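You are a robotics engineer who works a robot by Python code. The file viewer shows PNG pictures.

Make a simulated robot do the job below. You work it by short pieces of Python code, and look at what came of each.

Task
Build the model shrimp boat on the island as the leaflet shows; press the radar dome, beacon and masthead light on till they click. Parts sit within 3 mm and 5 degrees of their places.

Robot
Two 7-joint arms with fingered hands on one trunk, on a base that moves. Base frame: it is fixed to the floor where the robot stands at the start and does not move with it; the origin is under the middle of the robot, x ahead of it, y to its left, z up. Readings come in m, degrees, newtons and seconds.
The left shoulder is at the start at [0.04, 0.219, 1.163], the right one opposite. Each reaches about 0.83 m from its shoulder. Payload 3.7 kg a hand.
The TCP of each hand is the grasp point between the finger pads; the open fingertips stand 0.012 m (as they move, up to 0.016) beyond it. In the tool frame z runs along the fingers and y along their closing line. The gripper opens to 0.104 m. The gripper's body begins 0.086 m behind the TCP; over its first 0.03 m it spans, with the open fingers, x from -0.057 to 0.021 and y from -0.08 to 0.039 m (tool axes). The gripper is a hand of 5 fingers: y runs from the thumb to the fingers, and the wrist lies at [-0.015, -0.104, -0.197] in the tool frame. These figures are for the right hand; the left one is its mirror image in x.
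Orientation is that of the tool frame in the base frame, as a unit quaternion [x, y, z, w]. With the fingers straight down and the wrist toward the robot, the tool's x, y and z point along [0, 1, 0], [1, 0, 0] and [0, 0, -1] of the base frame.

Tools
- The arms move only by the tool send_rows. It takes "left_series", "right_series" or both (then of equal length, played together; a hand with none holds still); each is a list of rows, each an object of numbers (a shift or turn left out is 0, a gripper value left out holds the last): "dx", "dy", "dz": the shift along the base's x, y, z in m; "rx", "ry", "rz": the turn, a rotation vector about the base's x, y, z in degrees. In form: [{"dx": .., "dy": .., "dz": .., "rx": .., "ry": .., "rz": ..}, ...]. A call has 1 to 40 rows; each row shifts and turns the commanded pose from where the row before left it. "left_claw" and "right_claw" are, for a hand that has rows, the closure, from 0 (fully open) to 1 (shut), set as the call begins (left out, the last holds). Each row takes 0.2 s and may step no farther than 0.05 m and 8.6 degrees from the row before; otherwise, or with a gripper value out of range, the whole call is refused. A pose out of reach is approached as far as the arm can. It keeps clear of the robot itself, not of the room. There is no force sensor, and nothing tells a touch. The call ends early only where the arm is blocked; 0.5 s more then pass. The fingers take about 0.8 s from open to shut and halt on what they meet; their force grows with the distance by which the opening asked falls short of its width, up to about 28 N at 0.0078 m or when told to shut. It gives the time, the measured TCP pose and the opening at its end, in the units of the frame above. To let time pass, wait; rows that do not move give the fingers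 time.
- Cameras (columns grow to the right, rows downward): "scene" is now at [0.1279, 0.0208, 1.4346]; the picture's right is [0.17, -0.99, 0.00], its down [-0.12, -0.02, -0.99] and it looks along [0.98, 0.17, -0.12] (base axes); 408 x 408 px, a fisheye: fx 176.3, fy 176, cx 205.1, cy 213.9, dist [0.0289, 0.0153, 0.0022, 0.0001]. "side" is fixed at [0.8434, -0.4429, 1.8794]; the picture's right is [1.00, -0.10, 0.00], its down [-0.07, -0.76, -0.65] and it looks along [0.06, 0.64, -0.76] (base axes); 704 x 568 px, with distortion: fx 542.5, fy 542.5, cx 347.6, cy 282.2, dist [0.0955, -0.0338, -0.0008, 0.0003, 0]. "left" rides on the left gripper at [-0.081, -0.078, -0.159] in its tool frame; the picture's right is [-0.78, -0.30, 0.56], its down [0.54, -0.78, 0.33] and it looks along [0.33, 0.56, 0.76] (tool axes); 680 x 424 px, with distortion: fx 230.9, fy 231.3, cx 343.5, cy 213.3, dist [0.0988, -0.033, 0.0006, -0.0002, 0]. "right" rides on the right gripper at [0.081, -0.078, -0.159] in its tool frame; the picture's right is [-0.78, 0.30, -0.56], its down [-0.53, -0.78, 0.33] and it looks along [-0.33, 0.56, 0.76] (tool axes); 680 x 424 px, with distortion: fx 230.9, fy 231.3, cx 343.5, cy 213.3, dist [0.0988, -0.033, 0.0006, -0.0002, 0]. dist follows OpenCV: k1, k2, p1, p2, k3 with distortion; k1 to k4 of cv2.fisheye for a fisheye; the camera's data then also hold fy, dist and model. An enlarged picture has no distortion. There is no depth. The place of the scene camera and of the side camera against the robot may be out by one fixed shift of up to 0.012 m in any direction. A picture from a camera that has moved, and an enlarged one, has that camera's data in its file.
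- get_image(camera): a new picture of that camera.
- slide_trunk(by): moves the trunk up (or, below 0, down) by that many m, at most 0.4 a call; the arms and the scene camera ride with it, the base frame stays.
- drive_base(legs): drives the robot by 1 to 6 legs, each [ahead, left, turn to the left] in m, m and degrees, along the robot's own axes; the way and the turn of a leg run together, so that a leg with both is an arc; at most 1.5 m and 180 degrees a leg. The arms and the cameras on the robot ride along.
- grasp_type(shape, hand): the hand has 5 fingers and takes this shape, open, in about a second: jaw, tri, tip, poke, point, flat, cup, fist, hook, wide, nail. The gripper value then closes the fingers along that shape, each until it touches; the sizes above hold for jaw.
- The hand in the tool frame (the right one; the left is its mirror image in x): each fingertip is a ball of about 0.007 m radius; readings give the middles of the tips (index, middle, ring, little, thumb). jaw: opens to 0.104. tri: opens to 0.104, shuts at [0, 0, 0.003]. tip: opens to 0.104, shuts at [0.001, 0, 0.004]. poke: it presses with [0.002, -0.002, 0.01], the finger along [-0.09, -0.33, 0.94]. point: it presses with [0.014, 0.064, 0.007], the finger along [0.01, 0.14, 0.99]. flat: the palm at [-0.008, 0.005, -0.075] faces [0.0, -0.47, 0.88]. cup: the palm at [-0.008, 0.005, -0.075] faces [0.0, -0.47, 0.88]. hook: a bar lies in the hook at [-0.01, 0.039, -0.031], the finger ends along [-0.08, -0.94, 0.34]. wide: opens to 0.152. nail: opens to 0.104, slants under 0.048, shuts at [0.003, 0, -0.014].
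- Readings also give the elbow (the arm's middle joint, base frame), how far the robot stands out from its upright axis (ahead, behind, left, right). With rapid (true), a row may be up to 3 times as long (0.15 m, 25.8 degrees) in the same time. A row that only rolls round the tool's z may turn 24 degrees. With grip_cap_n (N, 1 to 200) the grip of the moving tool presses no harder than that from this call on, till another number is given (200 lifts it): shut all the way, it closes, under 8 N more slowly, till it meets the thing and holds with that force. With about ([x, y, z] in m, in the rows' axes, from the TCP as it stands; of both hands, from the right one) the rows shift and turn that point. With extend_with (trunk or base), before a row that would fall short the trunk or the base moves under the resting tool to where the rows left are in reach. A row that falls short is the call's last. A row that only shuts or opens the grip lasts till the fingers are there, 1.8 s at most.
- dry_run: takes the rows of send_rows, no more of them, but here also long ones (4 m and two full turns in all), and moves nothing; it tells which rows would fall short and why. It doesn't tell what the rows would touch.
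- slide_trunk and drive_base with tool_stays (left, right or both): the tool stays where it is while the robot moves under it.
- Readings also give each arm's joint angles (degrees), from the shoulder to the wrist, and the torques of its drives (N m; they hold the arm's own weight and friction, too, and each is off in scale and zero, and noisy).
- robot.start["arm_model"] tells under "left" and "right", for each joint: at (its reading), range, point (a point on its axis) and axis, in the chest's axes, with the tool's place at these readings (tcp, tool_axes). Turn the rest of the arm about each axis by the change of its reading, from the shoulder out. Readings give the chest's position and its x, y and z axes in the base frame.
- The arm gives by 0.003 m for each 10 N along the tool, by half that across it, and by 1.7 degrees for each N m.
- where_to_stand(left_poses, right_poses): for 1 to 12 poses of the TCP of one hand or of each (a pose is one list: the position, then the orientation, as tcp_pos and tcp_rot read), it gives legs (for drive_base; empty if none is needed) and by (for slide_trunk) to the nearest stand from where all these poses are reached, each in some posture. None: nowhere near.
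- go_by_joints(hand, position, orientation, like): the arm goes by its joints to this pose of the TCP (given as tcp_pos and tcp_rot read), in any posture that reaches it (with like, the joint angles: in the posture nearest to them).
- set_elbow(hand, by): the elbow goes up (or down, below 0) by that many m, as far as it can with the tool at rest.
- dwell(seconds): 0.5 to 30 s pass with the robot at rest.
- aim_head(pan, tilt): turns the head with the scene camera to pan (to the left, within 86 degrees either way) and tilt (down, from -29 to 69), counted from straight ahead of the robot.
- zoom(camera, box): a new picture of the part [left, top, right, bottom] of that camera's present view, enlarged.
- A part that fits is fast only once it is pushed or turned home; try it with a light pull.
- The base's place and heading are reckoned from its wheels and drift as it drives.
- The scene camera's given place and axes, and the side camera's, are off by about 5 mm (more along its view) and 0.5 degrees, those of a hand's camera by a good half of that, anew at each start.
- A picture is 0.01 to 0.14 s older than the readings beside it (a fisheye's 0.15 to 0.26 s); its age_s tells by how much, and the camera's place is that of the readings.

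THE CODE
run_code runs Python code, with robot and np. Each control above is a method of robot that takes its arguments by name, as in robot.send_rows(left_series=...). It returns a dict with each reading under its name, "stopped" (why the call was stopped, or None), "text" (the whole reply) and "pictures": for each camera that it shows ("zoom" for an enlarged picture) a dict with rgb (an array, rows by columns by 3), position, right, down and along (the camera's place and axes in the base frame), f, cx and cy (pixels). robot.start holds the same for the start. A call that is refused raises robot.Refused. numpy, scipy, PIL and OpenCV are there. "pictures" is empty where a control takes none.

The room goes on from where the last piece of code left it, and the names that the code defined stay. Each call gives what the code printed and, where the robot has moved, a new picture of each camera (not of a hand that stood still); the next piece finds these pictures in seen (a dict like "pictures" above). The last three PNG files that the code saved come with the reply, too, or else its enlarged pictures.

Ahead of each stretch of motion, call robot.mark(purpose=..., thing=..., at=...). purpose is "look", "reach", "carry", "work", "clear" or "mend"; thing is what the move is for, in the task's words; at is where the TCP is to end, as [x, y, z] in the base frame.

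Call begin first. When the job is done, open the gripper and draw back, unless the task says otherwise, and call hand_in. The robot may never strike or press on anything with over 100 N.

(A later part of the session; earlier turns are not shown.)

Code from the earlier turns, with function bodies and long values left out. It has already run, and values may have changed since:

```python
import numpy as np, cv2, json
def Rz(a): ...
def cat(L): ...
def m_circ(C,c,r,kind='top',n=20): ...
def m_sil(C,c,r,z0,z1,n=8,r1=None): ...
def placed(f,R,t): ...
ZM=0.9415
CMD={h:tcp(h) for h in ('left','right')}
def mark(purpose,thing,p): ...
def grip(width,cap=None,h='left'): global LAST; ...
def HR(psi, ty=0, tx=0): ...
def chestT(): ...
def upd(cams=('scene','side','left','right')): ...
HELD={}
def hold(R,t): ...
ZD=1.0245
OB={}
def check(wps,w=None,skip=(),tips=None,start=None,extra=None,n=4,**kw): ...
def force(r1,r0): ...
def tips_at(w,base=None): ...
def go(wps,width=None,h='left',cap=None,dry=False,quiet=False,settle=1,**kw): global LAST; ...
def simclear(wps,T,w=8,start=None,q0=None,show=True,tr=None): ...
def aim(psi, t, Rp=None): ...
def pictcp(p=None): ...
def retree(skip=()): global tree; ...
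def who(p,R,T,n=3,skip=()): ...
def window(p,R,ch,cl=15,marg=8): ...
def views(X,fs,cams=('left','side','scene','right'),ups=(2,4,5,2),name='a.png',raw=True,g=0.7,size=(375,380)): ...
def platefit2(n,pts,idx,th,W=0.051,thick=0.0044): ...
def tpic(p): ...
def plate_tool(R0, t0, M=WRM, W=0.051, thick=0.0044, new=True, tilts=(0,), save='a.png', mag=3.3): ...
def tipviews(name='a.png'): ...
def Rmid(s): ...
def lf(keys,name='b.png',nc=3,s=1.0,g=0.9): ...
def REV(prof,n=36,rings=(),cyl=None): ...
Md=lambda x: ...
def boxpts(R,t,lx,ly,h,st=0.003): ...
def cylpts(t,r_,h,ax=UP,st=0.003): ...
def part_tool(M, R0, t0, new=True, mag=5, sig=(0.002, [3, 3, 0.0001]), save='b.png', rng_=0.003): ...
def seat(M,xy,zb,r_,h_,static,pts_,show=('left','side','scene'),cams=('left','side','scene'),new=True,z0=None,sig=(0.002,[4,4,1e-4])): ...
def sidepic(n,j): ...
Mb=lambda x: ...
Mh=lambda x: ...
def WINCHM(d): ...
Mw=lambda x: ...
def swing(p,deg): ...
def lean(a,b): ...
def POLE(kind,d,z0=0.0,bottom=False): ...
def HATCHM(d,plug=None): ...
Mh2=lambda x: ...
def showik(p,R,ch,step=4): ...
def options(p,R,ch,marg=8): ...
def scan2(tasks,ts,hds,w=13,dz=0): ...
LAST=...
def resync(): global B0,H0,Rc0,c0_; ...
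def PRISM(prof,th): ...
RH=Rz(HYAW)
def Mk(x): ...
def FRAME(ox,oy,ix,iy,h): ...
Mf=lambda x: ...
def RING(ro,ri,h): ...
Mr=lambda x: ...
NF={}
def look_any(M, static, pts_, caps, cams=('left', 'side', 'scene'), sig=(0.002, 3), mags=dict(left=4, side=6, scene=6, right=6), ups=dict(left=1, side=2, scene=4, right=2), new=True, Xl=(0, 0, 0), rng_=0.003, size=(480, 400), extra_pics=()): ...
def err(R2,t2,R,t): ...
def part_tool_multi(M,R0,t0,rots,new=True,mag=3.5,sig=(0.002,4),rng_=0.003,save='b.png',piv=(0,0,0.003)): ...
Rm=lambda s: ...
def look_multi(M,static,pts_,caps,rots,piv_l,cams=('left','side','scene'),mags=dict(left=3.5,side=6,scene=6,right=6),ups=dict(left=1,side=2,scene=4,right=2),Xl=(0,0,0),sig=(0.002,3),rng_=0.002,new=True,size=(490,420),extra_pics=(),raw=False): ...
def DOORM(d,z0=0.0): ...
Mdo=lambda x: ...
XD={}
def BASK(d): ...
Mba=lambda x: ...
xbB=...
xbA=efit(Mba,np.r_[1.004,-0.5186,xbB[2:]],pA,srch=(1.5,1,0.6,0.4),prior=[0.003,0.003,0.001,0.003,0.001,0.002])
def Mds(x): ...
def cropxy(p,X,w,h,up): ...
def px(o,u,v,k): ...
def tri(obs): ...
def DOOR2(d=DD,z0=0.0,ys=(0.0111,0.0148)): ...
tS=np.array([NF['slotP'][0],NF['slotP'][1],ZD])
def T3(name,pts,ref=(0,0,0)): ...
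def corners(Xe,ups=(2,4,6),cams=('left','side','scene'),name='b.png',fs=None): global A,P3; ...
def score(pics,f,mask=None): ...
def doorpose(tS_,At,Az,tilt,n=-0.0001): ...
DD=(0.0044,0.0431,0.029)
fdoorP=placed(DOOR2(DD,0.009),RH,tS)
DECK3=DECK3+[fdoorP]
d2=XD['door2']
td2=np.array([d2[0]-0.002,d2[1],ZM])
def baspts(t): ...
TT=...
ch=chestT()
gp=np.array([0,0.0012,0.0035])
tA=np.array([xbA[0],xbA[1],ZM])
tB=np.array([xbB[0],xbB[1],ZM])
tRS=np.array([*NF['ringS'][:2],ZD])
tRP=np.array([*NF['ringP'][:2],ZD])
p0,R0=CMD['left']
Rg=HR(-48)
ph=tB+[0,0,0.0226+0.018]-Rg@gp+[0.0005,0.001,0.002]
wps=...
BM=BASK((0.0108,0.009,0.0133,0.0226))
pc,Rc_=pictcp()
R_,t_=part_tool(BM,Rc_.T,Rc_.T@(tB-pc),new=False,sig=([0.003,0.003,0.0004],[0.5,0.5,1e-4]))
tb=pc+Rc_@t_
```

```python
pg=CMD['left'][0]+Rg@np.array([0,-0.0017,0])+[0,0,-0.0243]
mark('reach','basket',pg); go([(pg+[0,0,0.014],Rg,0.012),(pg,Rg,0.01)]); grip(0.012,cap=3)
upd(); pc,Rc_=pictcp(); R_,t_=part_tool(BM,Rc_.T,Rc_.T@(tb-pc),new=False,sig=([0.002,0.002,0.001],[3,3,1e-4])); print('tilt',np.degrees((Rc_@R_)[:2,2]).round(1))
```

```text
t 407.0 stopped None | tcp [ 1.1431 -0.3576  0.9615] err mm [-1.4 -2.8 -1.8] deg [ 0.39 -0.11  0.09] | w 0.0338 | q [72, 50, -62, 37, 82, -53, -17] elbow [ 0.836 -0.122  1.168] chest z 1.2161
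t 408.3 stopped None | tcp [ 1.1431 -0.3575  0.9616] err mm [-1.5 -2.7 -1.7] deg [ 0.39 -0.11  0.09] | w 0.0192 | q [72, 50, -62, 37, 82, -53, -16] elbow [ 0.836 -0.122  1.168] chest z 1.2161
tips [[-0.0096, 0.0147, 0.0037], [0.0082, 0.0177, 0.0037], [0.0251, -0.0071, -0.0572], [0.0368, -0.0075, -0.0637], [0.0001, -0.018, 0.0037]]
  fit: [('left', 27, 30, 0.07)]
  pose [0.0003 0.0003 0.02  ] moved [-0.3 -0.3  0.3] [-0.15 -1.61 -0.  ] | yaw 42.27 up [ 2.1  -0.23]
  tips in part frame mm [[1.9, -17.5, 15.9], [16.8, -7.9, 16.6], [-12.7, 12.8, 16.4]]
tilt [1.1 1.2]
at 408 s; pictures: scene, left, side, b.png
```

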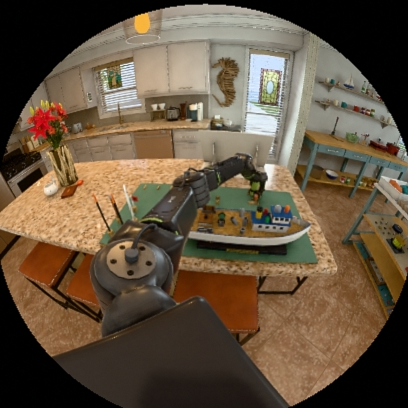

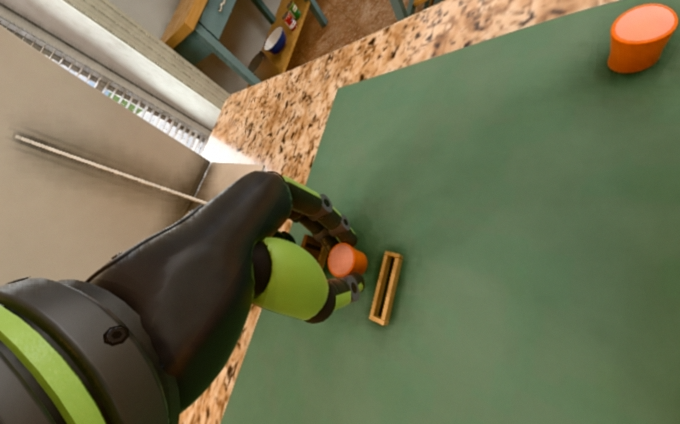

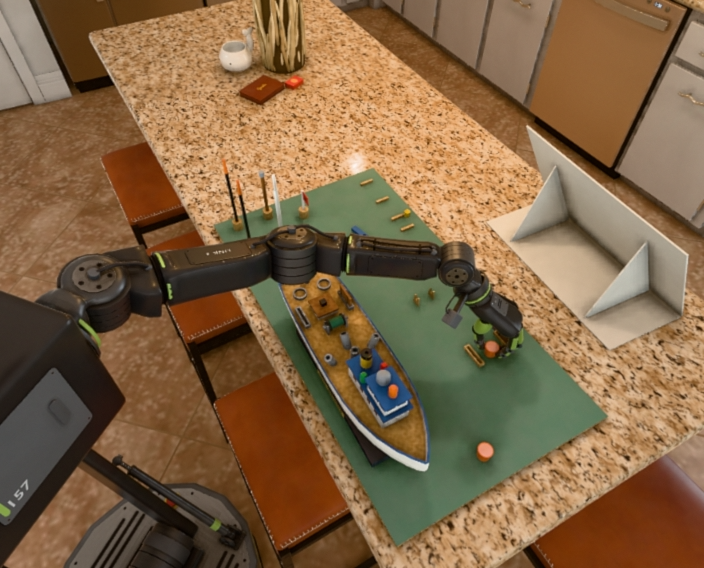

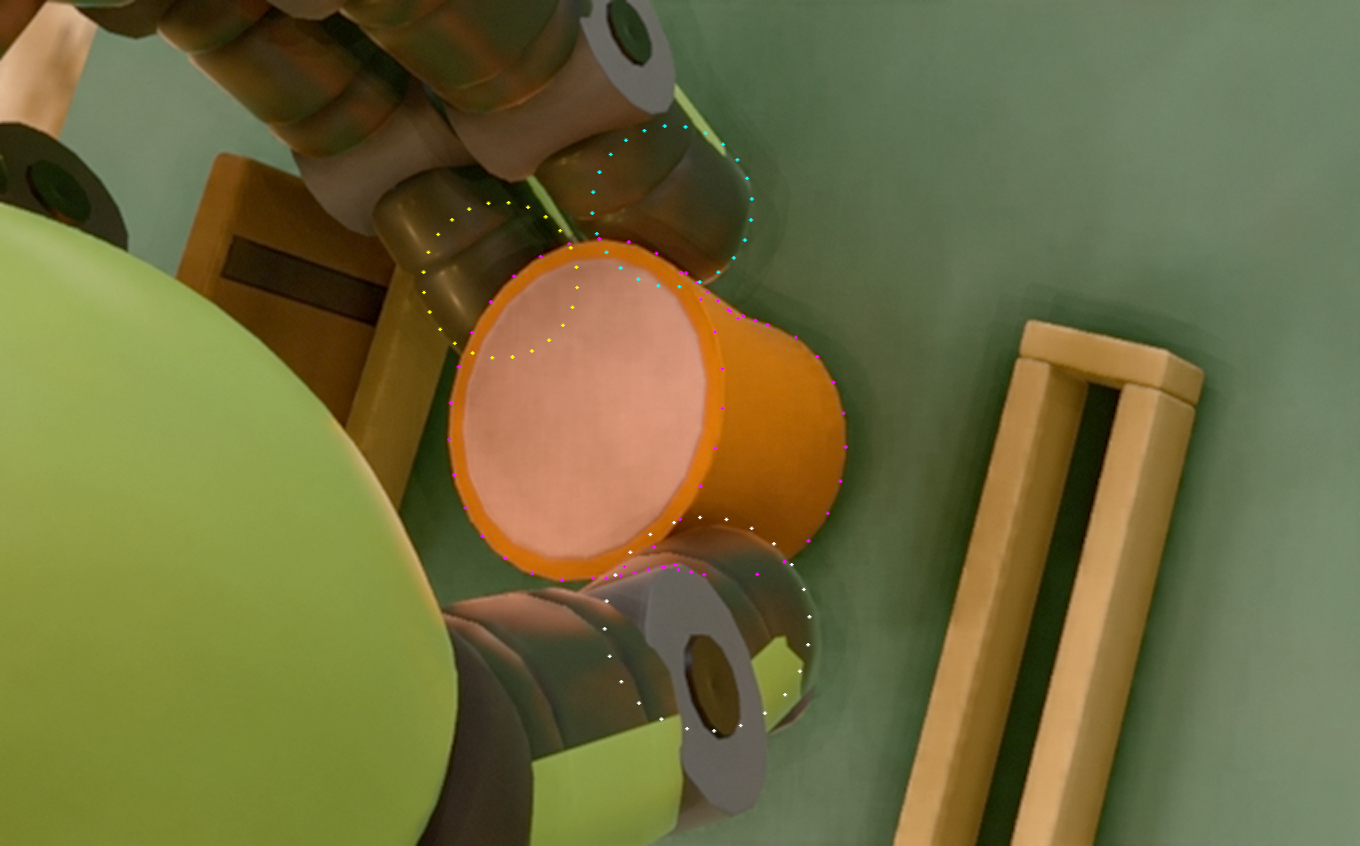

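```python
HELD['R']=R_.copy(); HELD['R']=CMD['left'][1].T.copy(); HELD['t']=t_.copy(); OB.pop('basB'); retree()
p0,R0=CMD['left']; pH,RHh=aim(-100,tRP+[0,0,0.0067+0.007]); pH=pH+[0.001,0.001,0.0015]
wps=[(p0+[0,0,0.035],R0,0.02),(np.array([1.09,-0.30,1.06]),HR(-55)),(np.array([0.96,-0.14,1.10]),HR(-90)),(pH+[0.002,0,0.028],RHh),(pH,RHh,0.015)]
T=np.array(LAST['left_fingertips']); ex=[(HELD['t']+[0,0,-0.006],HELD['t']+[0,0,-0.015],0.013)]
simclear(wps,T); check(wps,tips=T,extra=ex); ok=go(wps,dry=True,w=8)
pf,Rf=aim(-100,tRP+[0,0,0.002]); print(who(pf,Rf,T,5,skip=('deck',)),who(pf,Rf,tips_at(0.029,TT),5,skip=('deck',)))
```

```text
15 rows (hand,caps,forearm,table,joint): [(11, 3, 69, 110, 35), (17, 3, 78, 125, 36), (36, 3, 90, 147, 42), (67, 3, 98, 171, 53), (92, 3, 112, 193, 51), (112, 3, 92, 207, 49), (97, 11, 72, 215, 48), (80, 1, 66, 223, 47), (64, 1, 72, 230, 45), (45, 1, 82, 237, 42), (31, 1, 90, 237, 38), (24, 3, 92, 229, 34), (19, 3, 89, 216, 33), (14, 3, 85, 205, 33), (13, 3, 83, 201, 33)]
  end q [70, 112, -73, 98, 131, -71, -68] elbow [0.695 0.16  1.268] wrist [ 0.938 -0.004  1.258]
  clearances mm (pose/45,capsule): [('ringP', 2, 44, 18), ('deck', 8, 44, 18), ('door2', 11, 0, 3), ('doorP', 13, 44, 3)]
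15 every row is in reach
[(4, 'ringP', 11), (8, 'hatch', 3), (9, 'doorP', 3), (11, 'slotP', 3), (12, 'coam', 3)] [(4, 'hatch', 1), (6, 'ringP', 11), (8, 'coam', 1), (8, 'doorP', 3), (8, 'slotP', 3)]
at 408 s; pictures: scene, side
```

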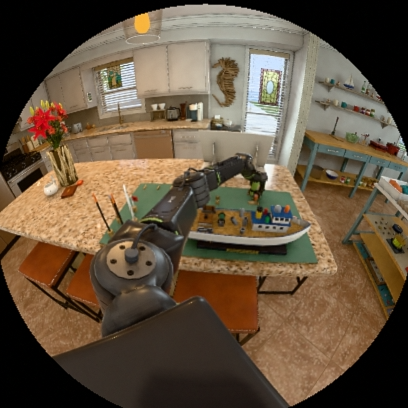

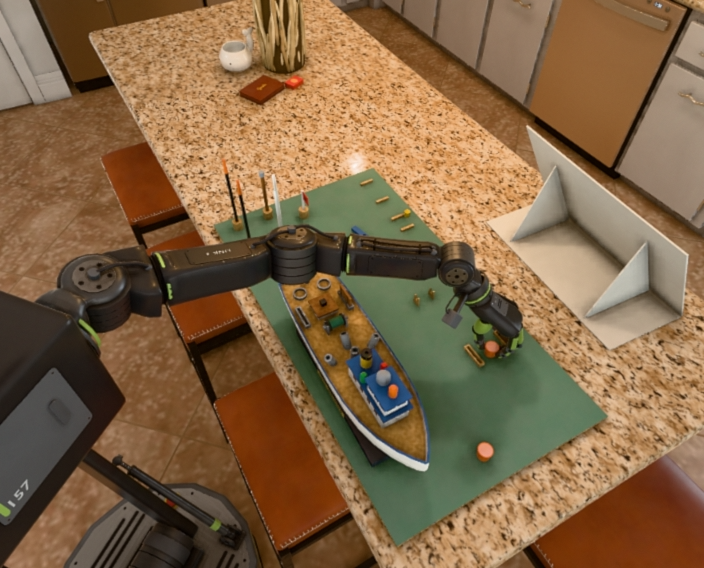

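```python
mark('carry','basket',pf); go(wps,w=8,settle=3)
capsB=[((0,0,0.009),(0,0,0.014),0.014)]; ptsR=[(0.87,-0.11,1.03),(0.88,-0.19,1.04)]
R2,t2=look_multi(BM,DECK3,ptsR,capsB,[(0,0,0),(3,0,0),(-3,0,0),(0,3,0),(0,-3,0)],(0,0,0.016),Xl=(0,0,0.004),sig=(0.002,[3,3,1e-4]),rng_=0.003,mags=dict(left=4.5,side=6,scene=6),ups=dict(left=1,side=3,scene=5),raw=True); print((1000*(t2-tRP)).round(1))
```

```text
t 412.9 stopped None | tcp [ 0.9046 -0.1057  1.057 ] err mm [-1.7 -2.2 -2.7] deg [-0.35 -0.    0.21] | w 0.0189 | q [72, 112, -74, 99, 131, -72, -68] elbow [0.695 0.156 1.258] chest z 1.2126
  reg ('left', 130) inl 969/1120 things seemed off by [-1.5 -0.9 -0.3] rot [-0.21 -0.03  0.07]
  reg ('scene', 130) inl 2140/2412 things seemed off by [-0.7 -0.2 -0.1] rot [0.04 0.02 0.14]
  scores [43.72, 44.24, 45.8, 44.36, 47.73]
  fit: [('left', 30, 32, 0.12), ('scene', 30, 37, 0.16)]
  pose [ 0.906  -0.1053  1.0388] moved [-0. -0. -0.] [0.14 0.42 0.  ] | yaw -51.92 up [2.77 2.28]
[ 0.5 -0.5 14.3]
at 413 s; pictures: scene, left, side, a.png
```

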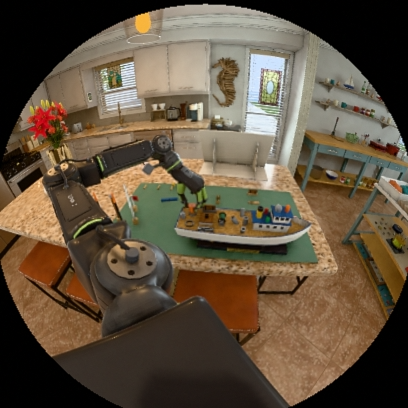

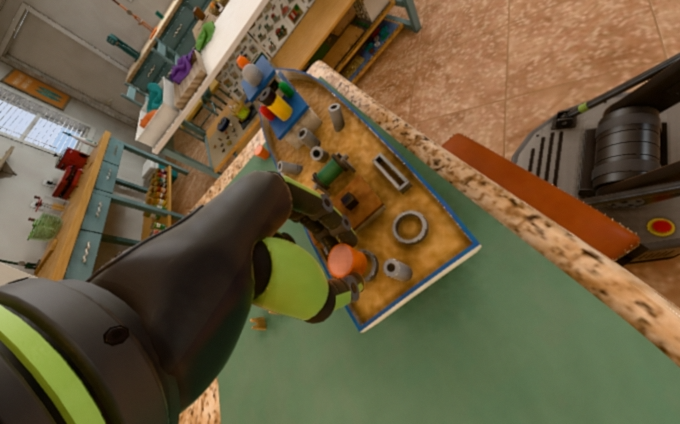

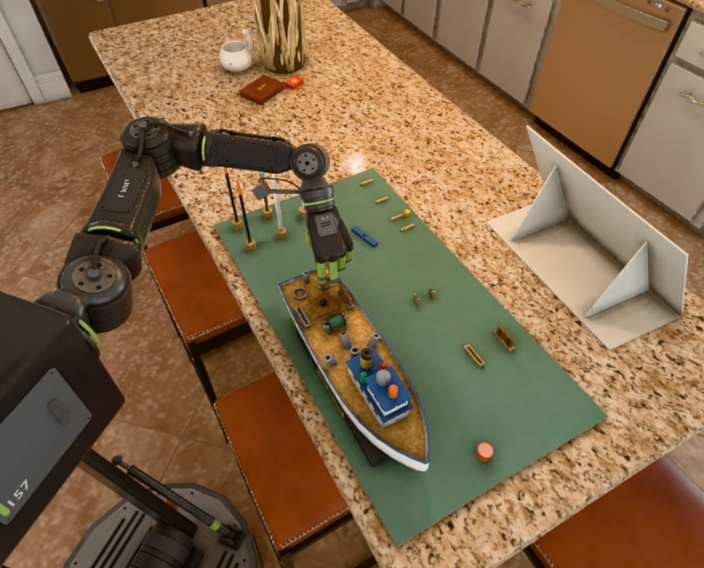

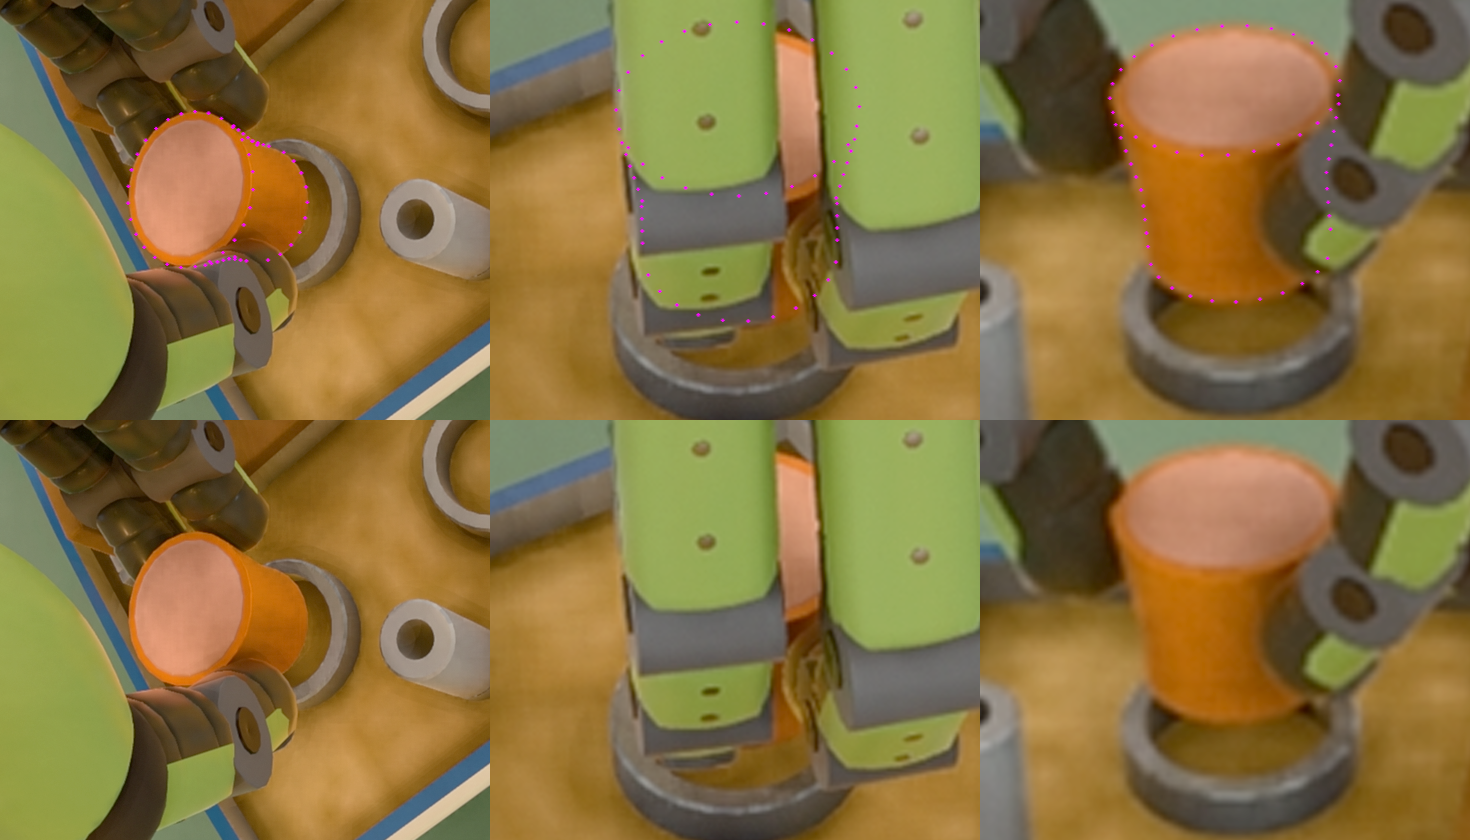

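```python
hold(R2,t2); p1,R1=aim(-100,tRP+[0,0,0.0067+0.0028]); go([(p1,R1,0.003)],w=2,settle=3)
R2,t2=look_multi(BM,DECK3,ptsR,capsB,[(0,0,0),(1.5,0,0),(0,1.5,0),(-1.5,0,0),(0,-1.5,0)],(0,0,0.016),cams=('left','scene'),Xl=(0,0,0.004),sig=(0.001,[2,2,1e-4]),rng_=0.0015,mags=dict(left=5,side=6,scene=6),ups=dict(left=1,side=3,scene=5),raw=True); print((1000*(t2-tRP)).round(1))
```

```text
t 414.3 stopped None | tcp [ 0.9027 -0.105   1.0534] err mm [-2.1 -1.3 -1.6] deg [-0.34 -0.09 -0.15] | w 0.0189 | q [71, 113, -73, 102, 127, -70, -67] elbow [0.692 0.157 1.263] chest z 1.2126
  reg ('left', 131) inl 919/1038 things seemed off by [-1.9 -1.2  0.5] rot [-0.28  0.02  0.15]
  reg ('scene', 131) inl 2075/2352 things seemed off by [-0.8 -0.1  0. ] rot [0.04 0.04 0.13]
  scores [49.61, 49.63, 50.0, 49.7, 49.62]
  fit: [('left', 28, 29, 0.06), ('scene', 30, 33, 0.09)]
  pose [ 0.9062 -0.105   1.0348] moved [ 0.1  0.1 -0. ] [ 0.19 -0.12 -0.  ] | yaw -51.90 up [ 0.51 -1.23]
[ 0.7 -0.2 10.3]
at 414 s; pictures: scene, left, side, a.png
```

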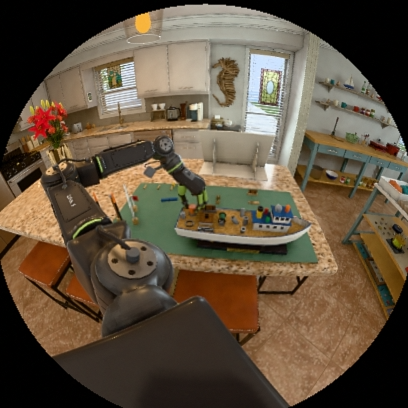

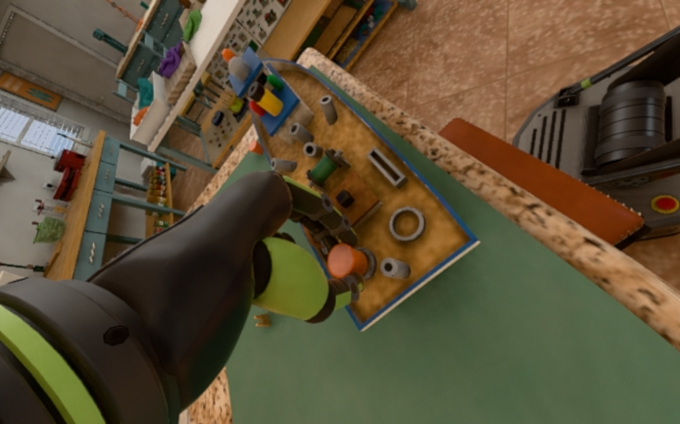

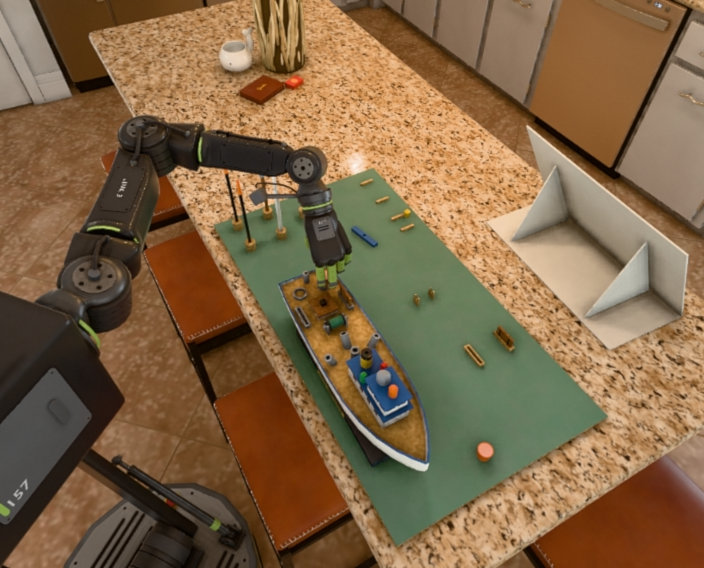

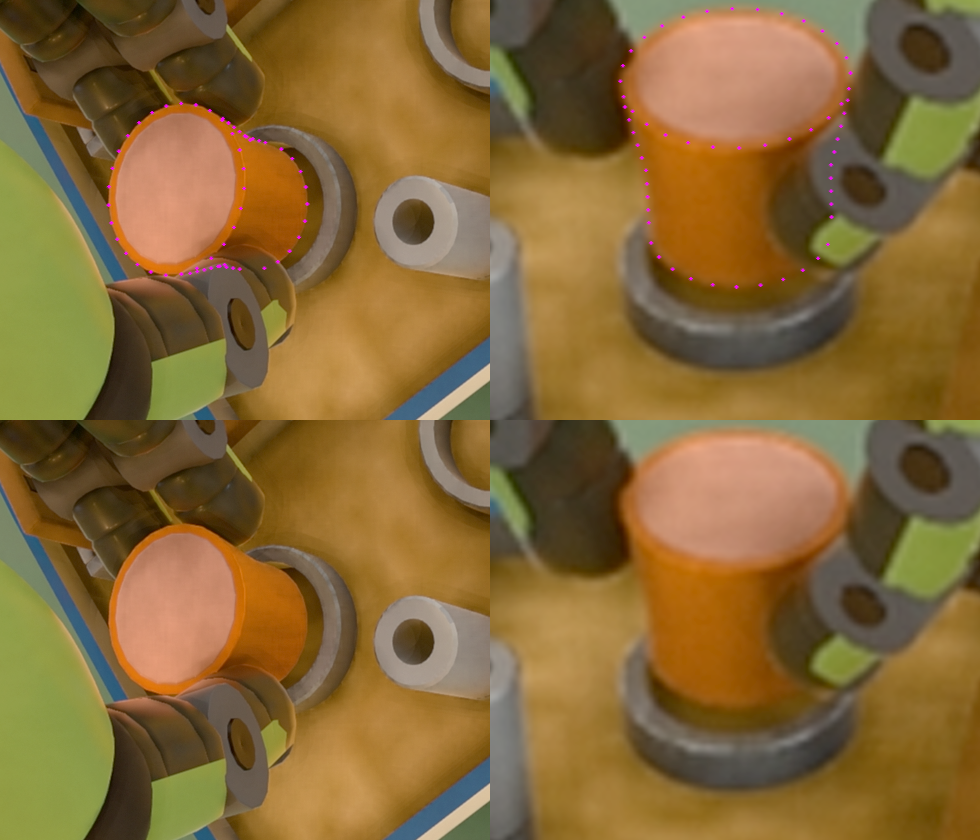

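```python
hold(R2,t2); r_h=LAST; Rh=CMD['left'][1]; d_=tRP-t2
pa=CMD['left'][0]+[d_[0]*0.9,d_[1],-0.002]; pb=CMD['left'][0]+[d_[0]*0.9,d_[1],d_[2]+0.003]
go([(pa,Rh,0.002),(pb,Rh,0.0025)],settle=3); force(LAST,r_h)
BM2=lambda C: cat([m_sil(C,(0,0),0.0108,0.010,0.0216,8,0.0133),m_circ(C,(0,0,0.0226),0.0133,'top',28)])
R2,t2=look_multi(BM2,DECK3,ptsR,capsB,[(0,0,0),(4,0,0),(0,4,0),(-4,0,0),(0,-4,0)],(0,0,0.016),cams=('left','scene'),Xl=(0,0,0.008),sig=(0.001,[3,3,1e-4]),rng_=0.003,mags=dict(left=5,side=6,scene=6),ups=dict(left=1,side=3,scene=5),raw=True); print((1000*(t2-tRP)).round(1))
```

```text
t 416.0 stopped None | tcp [ 0.902  -0.1052  1.0461] err mm [-2.1 -1.6 -1.6] deg [-0.34 -0.09 -0.15] | w 0.0176 | q [71, 113, -74, 102, 127, -68, -68] elbow [0.692 0.157 1.263] chest z 1.2126
  dtorque [-0.47  0.06  0.4   0.24 -0.02  0.12 -0.02] force on hand ~ [ 0.3  0.  -0.2]
  reg ('left', 132) inl 904/1053 things seemed off by [-0.2  0.2  0.8] rot [-0.25  0.02  0.15]
  reg ('scene', 132) inl 1958/2219 things seemed off by [-0.7  0.   0. ] rot [0.04 0.02 0.13]
  scores [33.05, 32.15, 31.85, 33.02, 32.96]
  fit: [('left', 19, 19, 0.08), ('scene', 21, 22, 0.17)]
  pose [ 0.9054 -0.1051  1.0267] moved [-0.  0. -0.] [0.09 0.04 0.  ] | yaw -51.90 up [ 1.29 -2.25]
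[-0.1 -0.3  2.2]
at 416 s; pictures: scene, left, side, a.png
```

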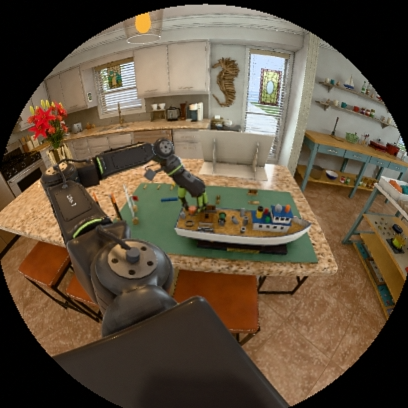

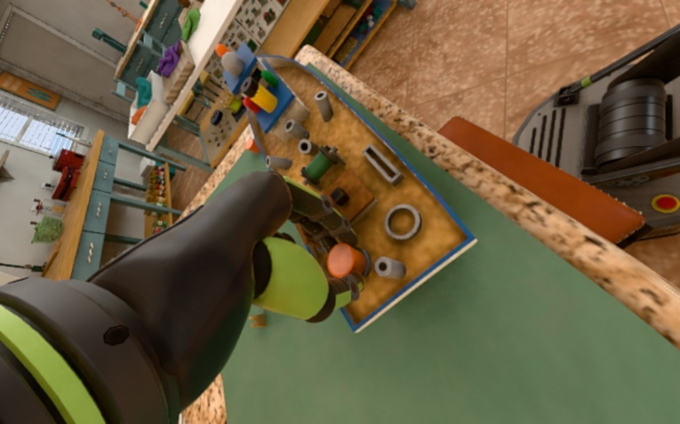

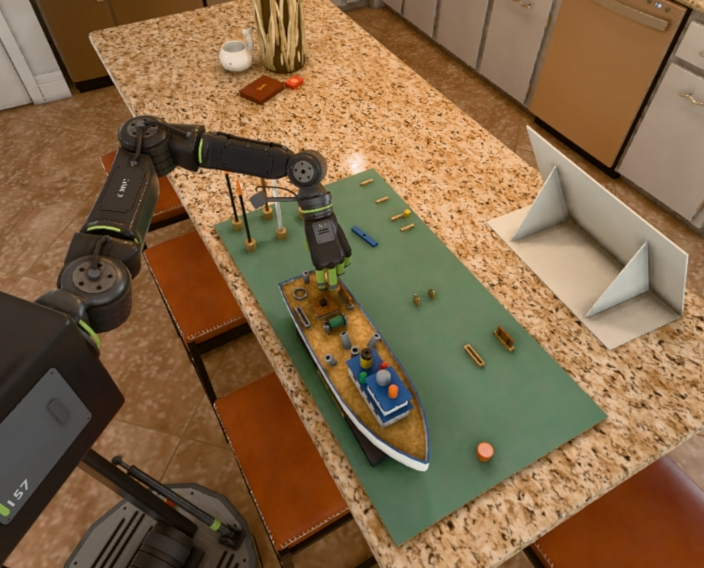

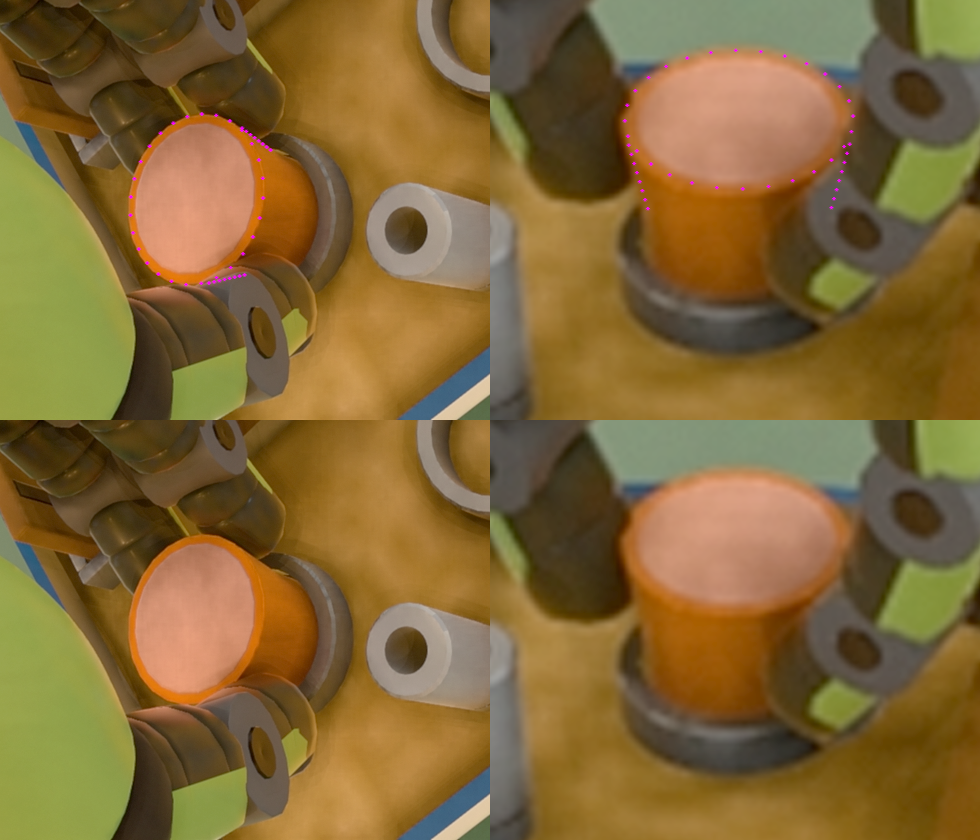

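```python
mark('clear','basket',CMD['left'][0]+[0,0,0.025]); grip(0.0305)
hold(np.eye(3),tRP)
R2,t2=look_multi(BM2,DECK3,ptsR,capsB,[(0,0,0),(2,0,0),(0,2,0)],(0,0,0.016),cams=('left','scene'),Xl=(0,0,0.008),sig=(0.001,[3,3,1e-4]),rng_=0.002,mags=dict(left=5,side=6,scene=6),ups=dict(left=1,side=3,scene=5)); print((1000*(t2-tRP)).round(1))
OB['basP']=baspts(tRP); retree(); fbasP=placed(BM2,np.eye(3),tRP)
p0,R0=CMD['left']; Rg=HR(-66); ph=tA+[0,0,0.0226+0.018]-Rg@gp+[0.001,0.002,0.002]
wps=[(p0+[0,0,0.028],R0,0.015),(np.array([0.97,-0.17,1.11]),HR(-90)),(np.array([1.03,-0.40,1.09]),HR(-72)),(ph+[0,0.005,0.035],Rg),(ph,Rg,0.02)]
simclear(wps,tips_at(0.032,TT)); check(wps,tips=np.array(LAST['left_fingertips'])); go(wps,dry=True,w=8)
```

```text
t 417.3 stopped None | tcp [ 0.9023 -0.1054  1.0461] err mm [-1.9 -1.9 -1.6] deg [-0.34 -0.09 -0.15] | w 0.0302 | q [71, 113, -74, 102, 127, -68, -68] elbow [0.692 0.157 1.263] chest z 1.2126
tips [[-0.0087, 0.0222, 0.004], [0.0091, 0.0228, 0.004], [0.0251, -0.0067, -0.0565], [0.0377, -0.0071, -0.0641], [0.0002, -0.0224, 0.0035]]
  reg ('left', 133) inl 945/1088 things seemed off by [-0.1  0.3  0.8] rot [-0.24  0.02  0.16]
  reg ('scene', 133) inl 1899/2137 things seemed off by [-0.6 -0.1  0. ] rot [ 0.04 -0.01  0.13]
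  scores [50.67, 50.68, 50.79]
  fit: [('left', 24, 24, 0.09), ('scene', 40, 42, 0.18)]
  pose [ 0.9054 -0.1049  1.0258] moved [-0.  0.  0.] [0.07 0.13 0.  ] | yaw -0.01 up [1.48 0.19]
[-0.1 -0.1  1.3]
18 rows (hand,caps,forearm,table,joint): [(2, 3, 84, 195, 33), (6, 3, 89, 206, 33), (12, 3, 93, 220, 35), (24, 1, 91, 233, 38), (41, 1, 83, 244, 39), (60, 11, 73, 249, 39), (67, 1, 66, 239, 39), (68, 1, 70, 229, 40), (74, 11, 87, 222, 41), (80, 11, 112, 216, 41), (85, 11, 111, 213, 42), (84, 11, 104, 210, 44), (78, 11, 99, 204, 47), (67, 1, 92, 187, 50), (47, 3, 69, 167, 52), (28, 3, 52, 148, 54), (15, 1, 42, 134, 56), (11, 1, 39, 129, 57)]
  end q [73, 43, -65, 60, 74, -58, -2] elbow [ 0.831 -0.158  1.164] wrist [ 0.976 -0.412  1.184]
  clearances mm (pose/55,capsule): [('basP', 2, 0, 3), ('hatch', 6, 0, 1), ('doorP', 9, 0, 3), ('ringP', 10, 0, 1)]
18 every row is in reach
at 417 s; pictures: scene, left, side, a.png
```

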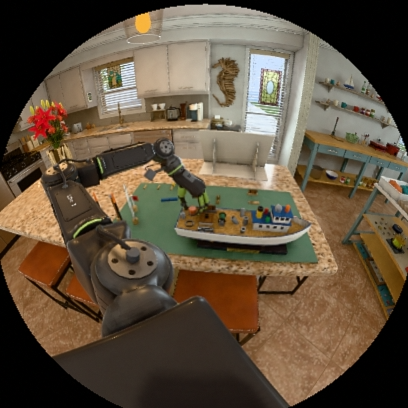

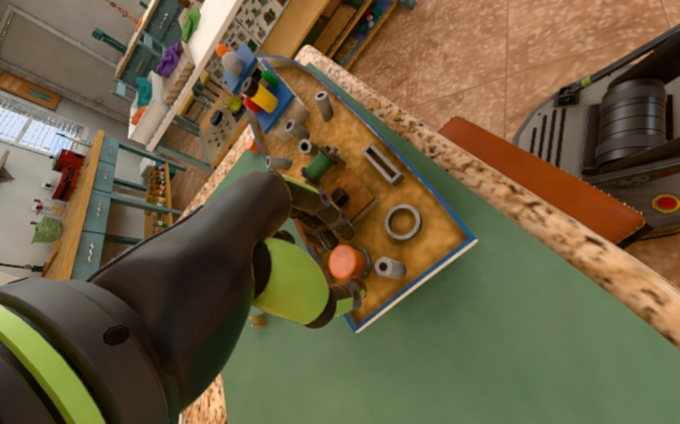

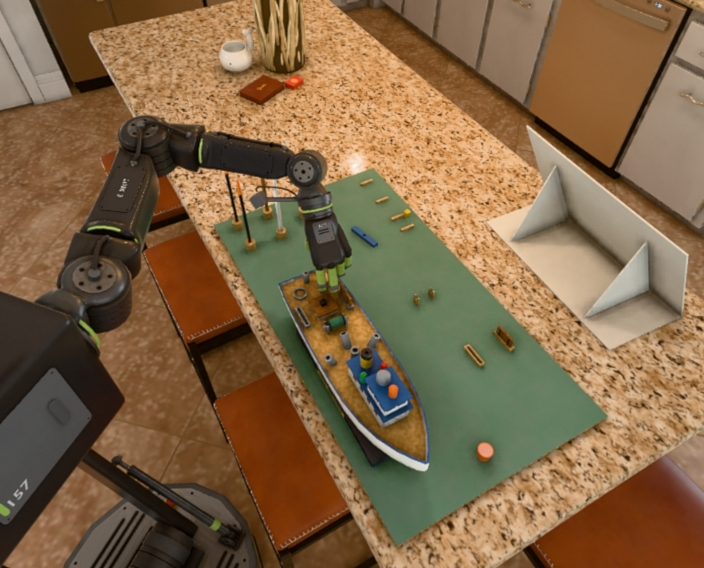

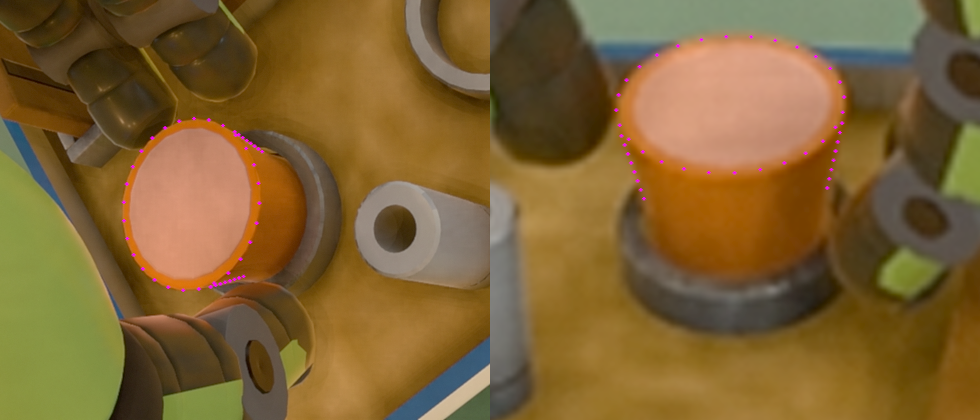

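```python
for psi,ty,tx in ((-66,0,0),(-80,0,0),(-90,0,0),(-100,0,0)):
    Rg=HR(psi,ty,tx); ph=tA+[0,0,0.0226+0.018]-Rg@gp+[0.001,0.002,0.002]
    wps=[(p0+[0,0,0.028],R0,0.015),(np.array([0.97,-0.17,1.11]),HR(-95)),(np.array([1.03,-0.40,1.09]),Rg),(ph+[0,0.005,0.035],Rg),(ph,Rg,0.02)]
    o=simclear(wps+[(ph-[0,0,0.026],Rg,0.01)],tips_at(0.032,TT),show=False); print(psi,o[-1],min(x[2] for x in o))
```

```text
-66 (0, 1, 21, 103, 57) 21
-80 (0, 1, 26, 103, 48) 26
-90 (0, 1, 27, 103, 38) 27
-100 (0, 1, 27, 103, 24) 27
at 417 s; pictures: none, as the robot has not moved
```

```python
Rg=HR(-82); ph=tA+[0,0,0.0226+0.018]-Rg@gp+[0.001,0.002,0.002]
wps=[(p0+[0,0,0.028],R0,0.015),(np.array([0.97,-0.17,1.11]),HR(-95)),(np.array([1.03,-0.40,1.09]),Rg),(ph+[0,0.005,0.035],Rg),(ph,Rg,0.02)]
if go(wps,dry=True,w=8):
    go(wps[:1],settle=0,ease=False,w=8)
    mark('reach','basket',ph); go(wps[1:],width=0.034,w=8,settle=2)
    BM=BASK((0.0108,0.009,0.0133,0.0233))
    upd(); pc,Rc_=pictcp(); R_,t_=part_tool(BM,Rc_.T,Rc_.T@(tA-pc),new=False,sig=([0.003,0.003,0.0004],[0.5,0.5,1e-4])); tb=pc+Rc_@t_; print('basket',tb,(1000*(tb-tA)).round(1),'hand-cmd',(1000*(pc-CMD['left'][0])).round(1))
    simclear([(CMD['left'][0]-[0,0,0.025],Rg,0.01)],tips_at(0.032,TT))
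```

```text
18 every row is in reach
t 418.2 stopped None | tcp [ 0.9021 -0.1058  1.0739] err mm [-2.  -2.3 -1.8] deg [-0.37 -0.21 -0.03] | w 0.0302 | q [71, 113, -69, 102, 128, -73, -65] elbow [0.692 0.156 1.265] chest z 1.2126
t 422.7 stopped None | tcp [ 1.0026 -0.5177  0.9867] err mm [-2.5 -2.9 -0.9] deg [ 0.11 -0.2  -0.23] | w 0.0332 | q [75, 39, -63, 48, 87, -62, -30] elbow [ 0.825 -0.181  1.164] chest z 1.2159
  fit: [('left', 42, 49, 0.05)]
  pose [0.0007 0.0012 0.0472] moved [-0.4  0.3  0.5] [-0.41  0.53  0.  ] | yaw 7.96 up [-0.39 -0.26]
  tips in part frame mm [[-6.6, -23.3, 43.4], [11.6, -21.5, 42.9], [-3.9, 25.8, 45.2]]
basket [ 1.0039 -0.5183  0.941 ] [-0.4 -0.4 -0.5] hand-cmd [-2.2 -2.4  0.6]
4 rows (hand,caps,forearm,table,joint): [(7, 1, 41, 126, 46), (1, 1, 35, 117, 45), (0, 1, 29, 108, 45), (0, 1, 27, 104, 44)]
  end q [73, 38, -63, 47, 88, -59, -31] elbow [ 0.825 -0.178  1.159] wrist [ 1.006 -0.41   1.16 ]
at 423 s; pictures: scene, left, side, b.png
```

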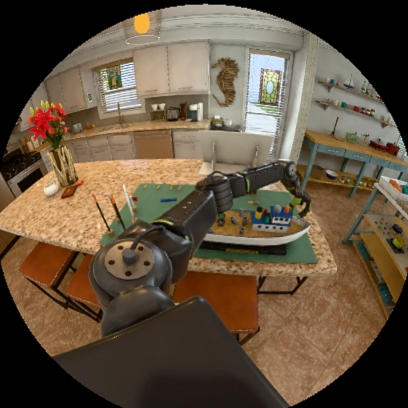

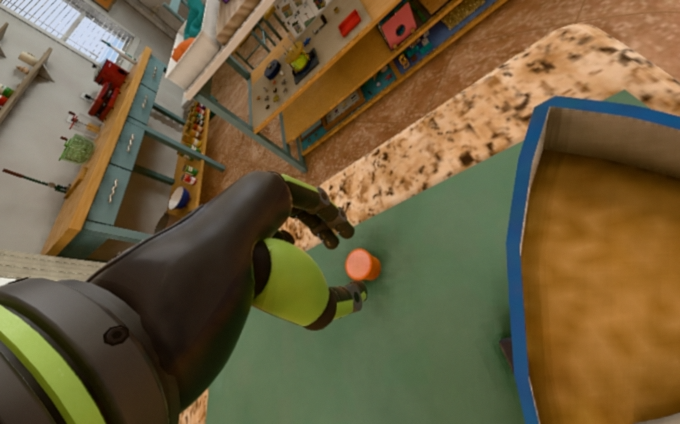

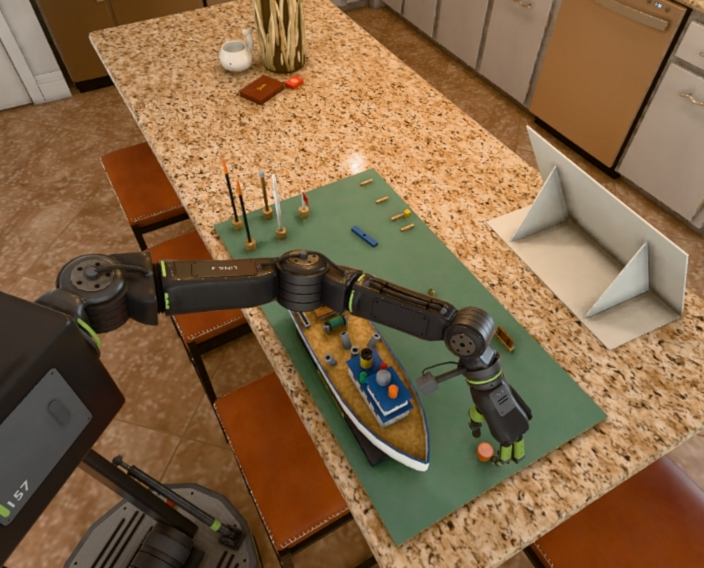

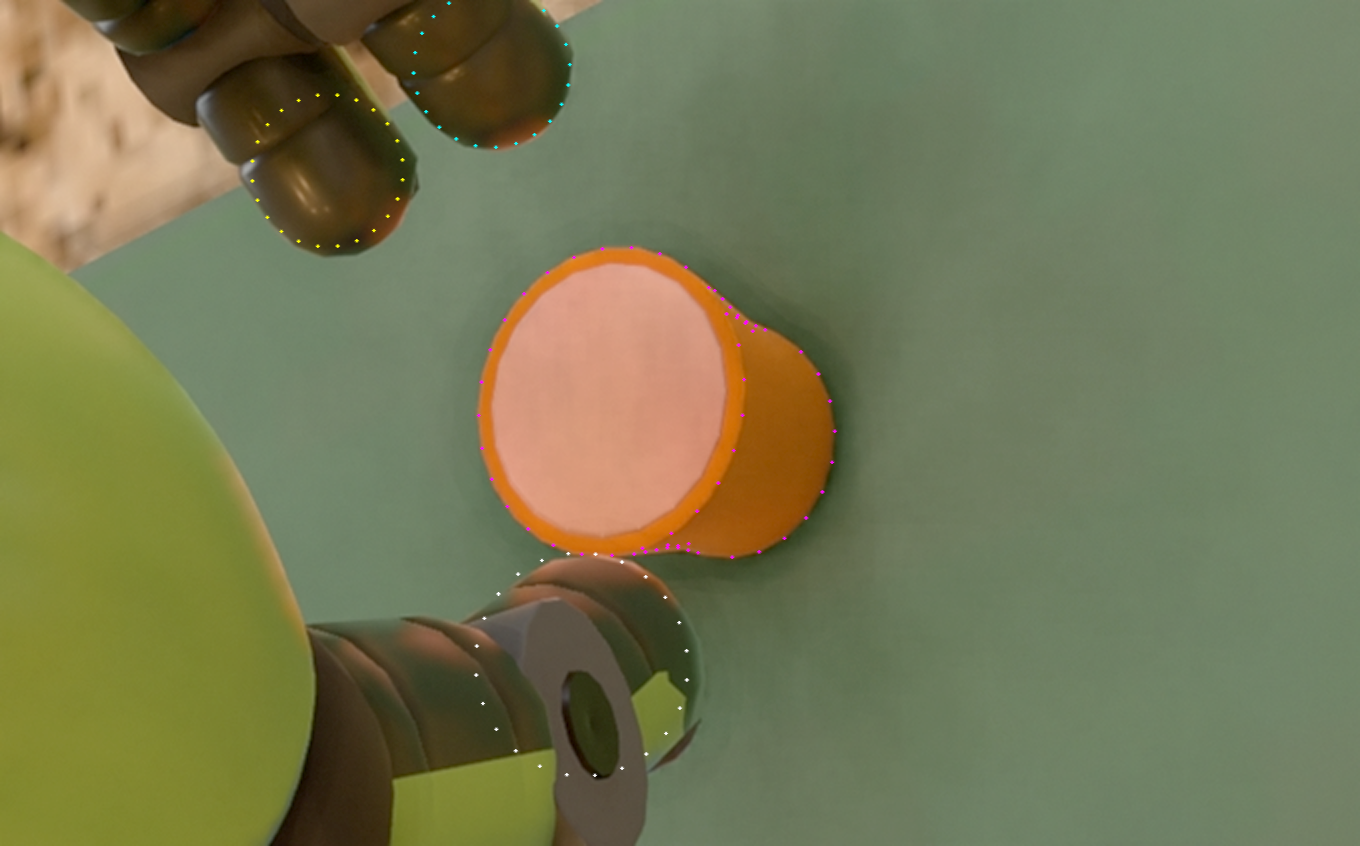

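```python
pg=CMD['left'][0]+Rg@np.array([0.0004,0.0003,0])+[0,0,-0.0255]; w_=who(pg,Rg,tips_at(0.034,TT),3,skip=('basA',)); print(w_)
if w_[0][0]>12:
    mark('reach','basket',pg); go([(pg+[0,0,0.014],Rg,0.012),(pg,Rg,0.01)]); grip(0.012,cap=3)
    upd(); pc,Rc_=pictcp(); R_,t_=part_tool(BM,Rc_.T,Rc_.T@(tb-pc),new=False,sig=([0.002,0.002,0.001],[3,3,1e-4])); print('tilt',np.degrees((Rc_@R_)[:2,2]).round(1))
    HELD['R']=CMD['left'][1].T.copy(); HELD['t']=t_.copy(); OB.pop('basA'); retree()
    p0,R0=CMD['left']; pH,RHh=aim(-85,tRS+[0,0,0.0067+0.007]); pH=pH+[0.0005,0.001,0.0015]
    wps=[(p0+[0,0,0.04],R0,0.02),(np.array([1.015,-0.45,1.08]),R0),(np.array([0.99,-0.25,1.11]),R0),(np.array([0.88,-0.125,1.11]),RHh),(pH+[0.002,0,0.028],RHh),(pH,RHh,0.015)]
    T=np.array(LAST['left_fingertips']); ex=[(HELD['t']+[0,0,-0.006],HELD['t']+[0,0,-0.015],0.013)]
    simclear(wps,T); check(wps,tips=T,extra=ex,n=6); ok=go(wps,dry=True,w=8)
    pf,Rf=aim(-85,tRS+[0,0,0.002]); print(who(pf,Rf,T,5,skip=('deck',)),who(pf,Rf,tips_at(0.030,TT),5,skip=('deck',)))
```

```text
[(21, 'wr', 17), (23, 'beacon', 17), (29, 'wh', 17)]
t 423.8 stopped None | tcp [ 1.0031 -0.5182  0.9613] err mm [-2.5 -3.2 -0.8] deg [ 0.23 -0.1  -0.23] | w 0.0332 | q [72, 38, -63, 46, 87, -59, -32] elbow [ 0.825 -0.186  1.153] chest z 1.2159
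t 425.1 stopped None | tcp [ 1.0036 -0.5182  0.9613] err mm [-2.  -3.3 -0.8] deg [ 0.23 -0.1  -0.23] | w 0.0149 | q [72, 38, -63, 46, 87, -59, -32] elbow [ 0.821 -0.188  1.159] chest z 1.2159
tips [[-0.0091, 0.0148, 0.004], [0.0093, 0.0153, 0.0036], [0.0249, -0.0073, -0.058], [0.0364, -0.0078, -0.0653], [0.0005, -0.0177, 0.0024]]
  fit: [('left', 20, 21, 0.08)]
  pose [0.0013 0.0011 0.0223] moved [1.4 0.8 1.3] [ 3.1   0.01 -0.  ] | yaw 7.86 up [0.13 3.03]
  tips in part frame mm [[-8.5, -13.8, 19.1], [9.5, -11.8, 19.5], [-3.6, 19.2, 19.0]]
tilt [ 0.4 -3.1]
19 rows (hand,caps,forearm,table,joint): [(25, 17, 30, 108, 44), (35, 17, 39, 123, 45), (47, 17, 56, 145, 47), (65, 17, 79, 172, 48), (81, 11, 106, 201, 45), (80, 11, 109, 213, 42), (76, 1, 109, 215, 41), (71, 1, 119, 217, 40), (71, 1, 101, 222, 40), (71, 1, 79, 229, 40), (65, 1, 67, 238, 41), (56, 11, 72, 252, 43), (46, 11, 91, 252, 43), (46, 3, 107, 252, 37), (46, 1, 116, 247, 30), (35, 11, 115, 234, 24), (24, 11, 108, 218, 22), (18, 11, 102, 207, 22), (17, 11, 100, 204, 22)]
  end q [75, 124, -77, 118, 124, -59, -49] elbow [0.636 0.194 1.277] wrist [0.857 0.002 1.26 ]
  clearances mm (pose/59,capsule): [('ringS', 2, 58, 18), ('deck', 8, 58, 18), ('flagsock', 17, 57, 18), ('rim', 17, 58, 18), ('hatch', 19, 58, 18), ('coam', 22, 58, 18)]
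19 every row is in reach
[(7, 'ringS', 1), (10, 'hatch', 3), (14, 'coam', 3), (14, 'slotS', 1), (15, 'rim', 1)] [(5, 'hatch', 3), (8, 'ringS', 3), (9, 'coam', 3), (9, 'slotS', 1), (12, 'rim', 11)]
at 425 s; pictures: scene, left, side, b.png
```

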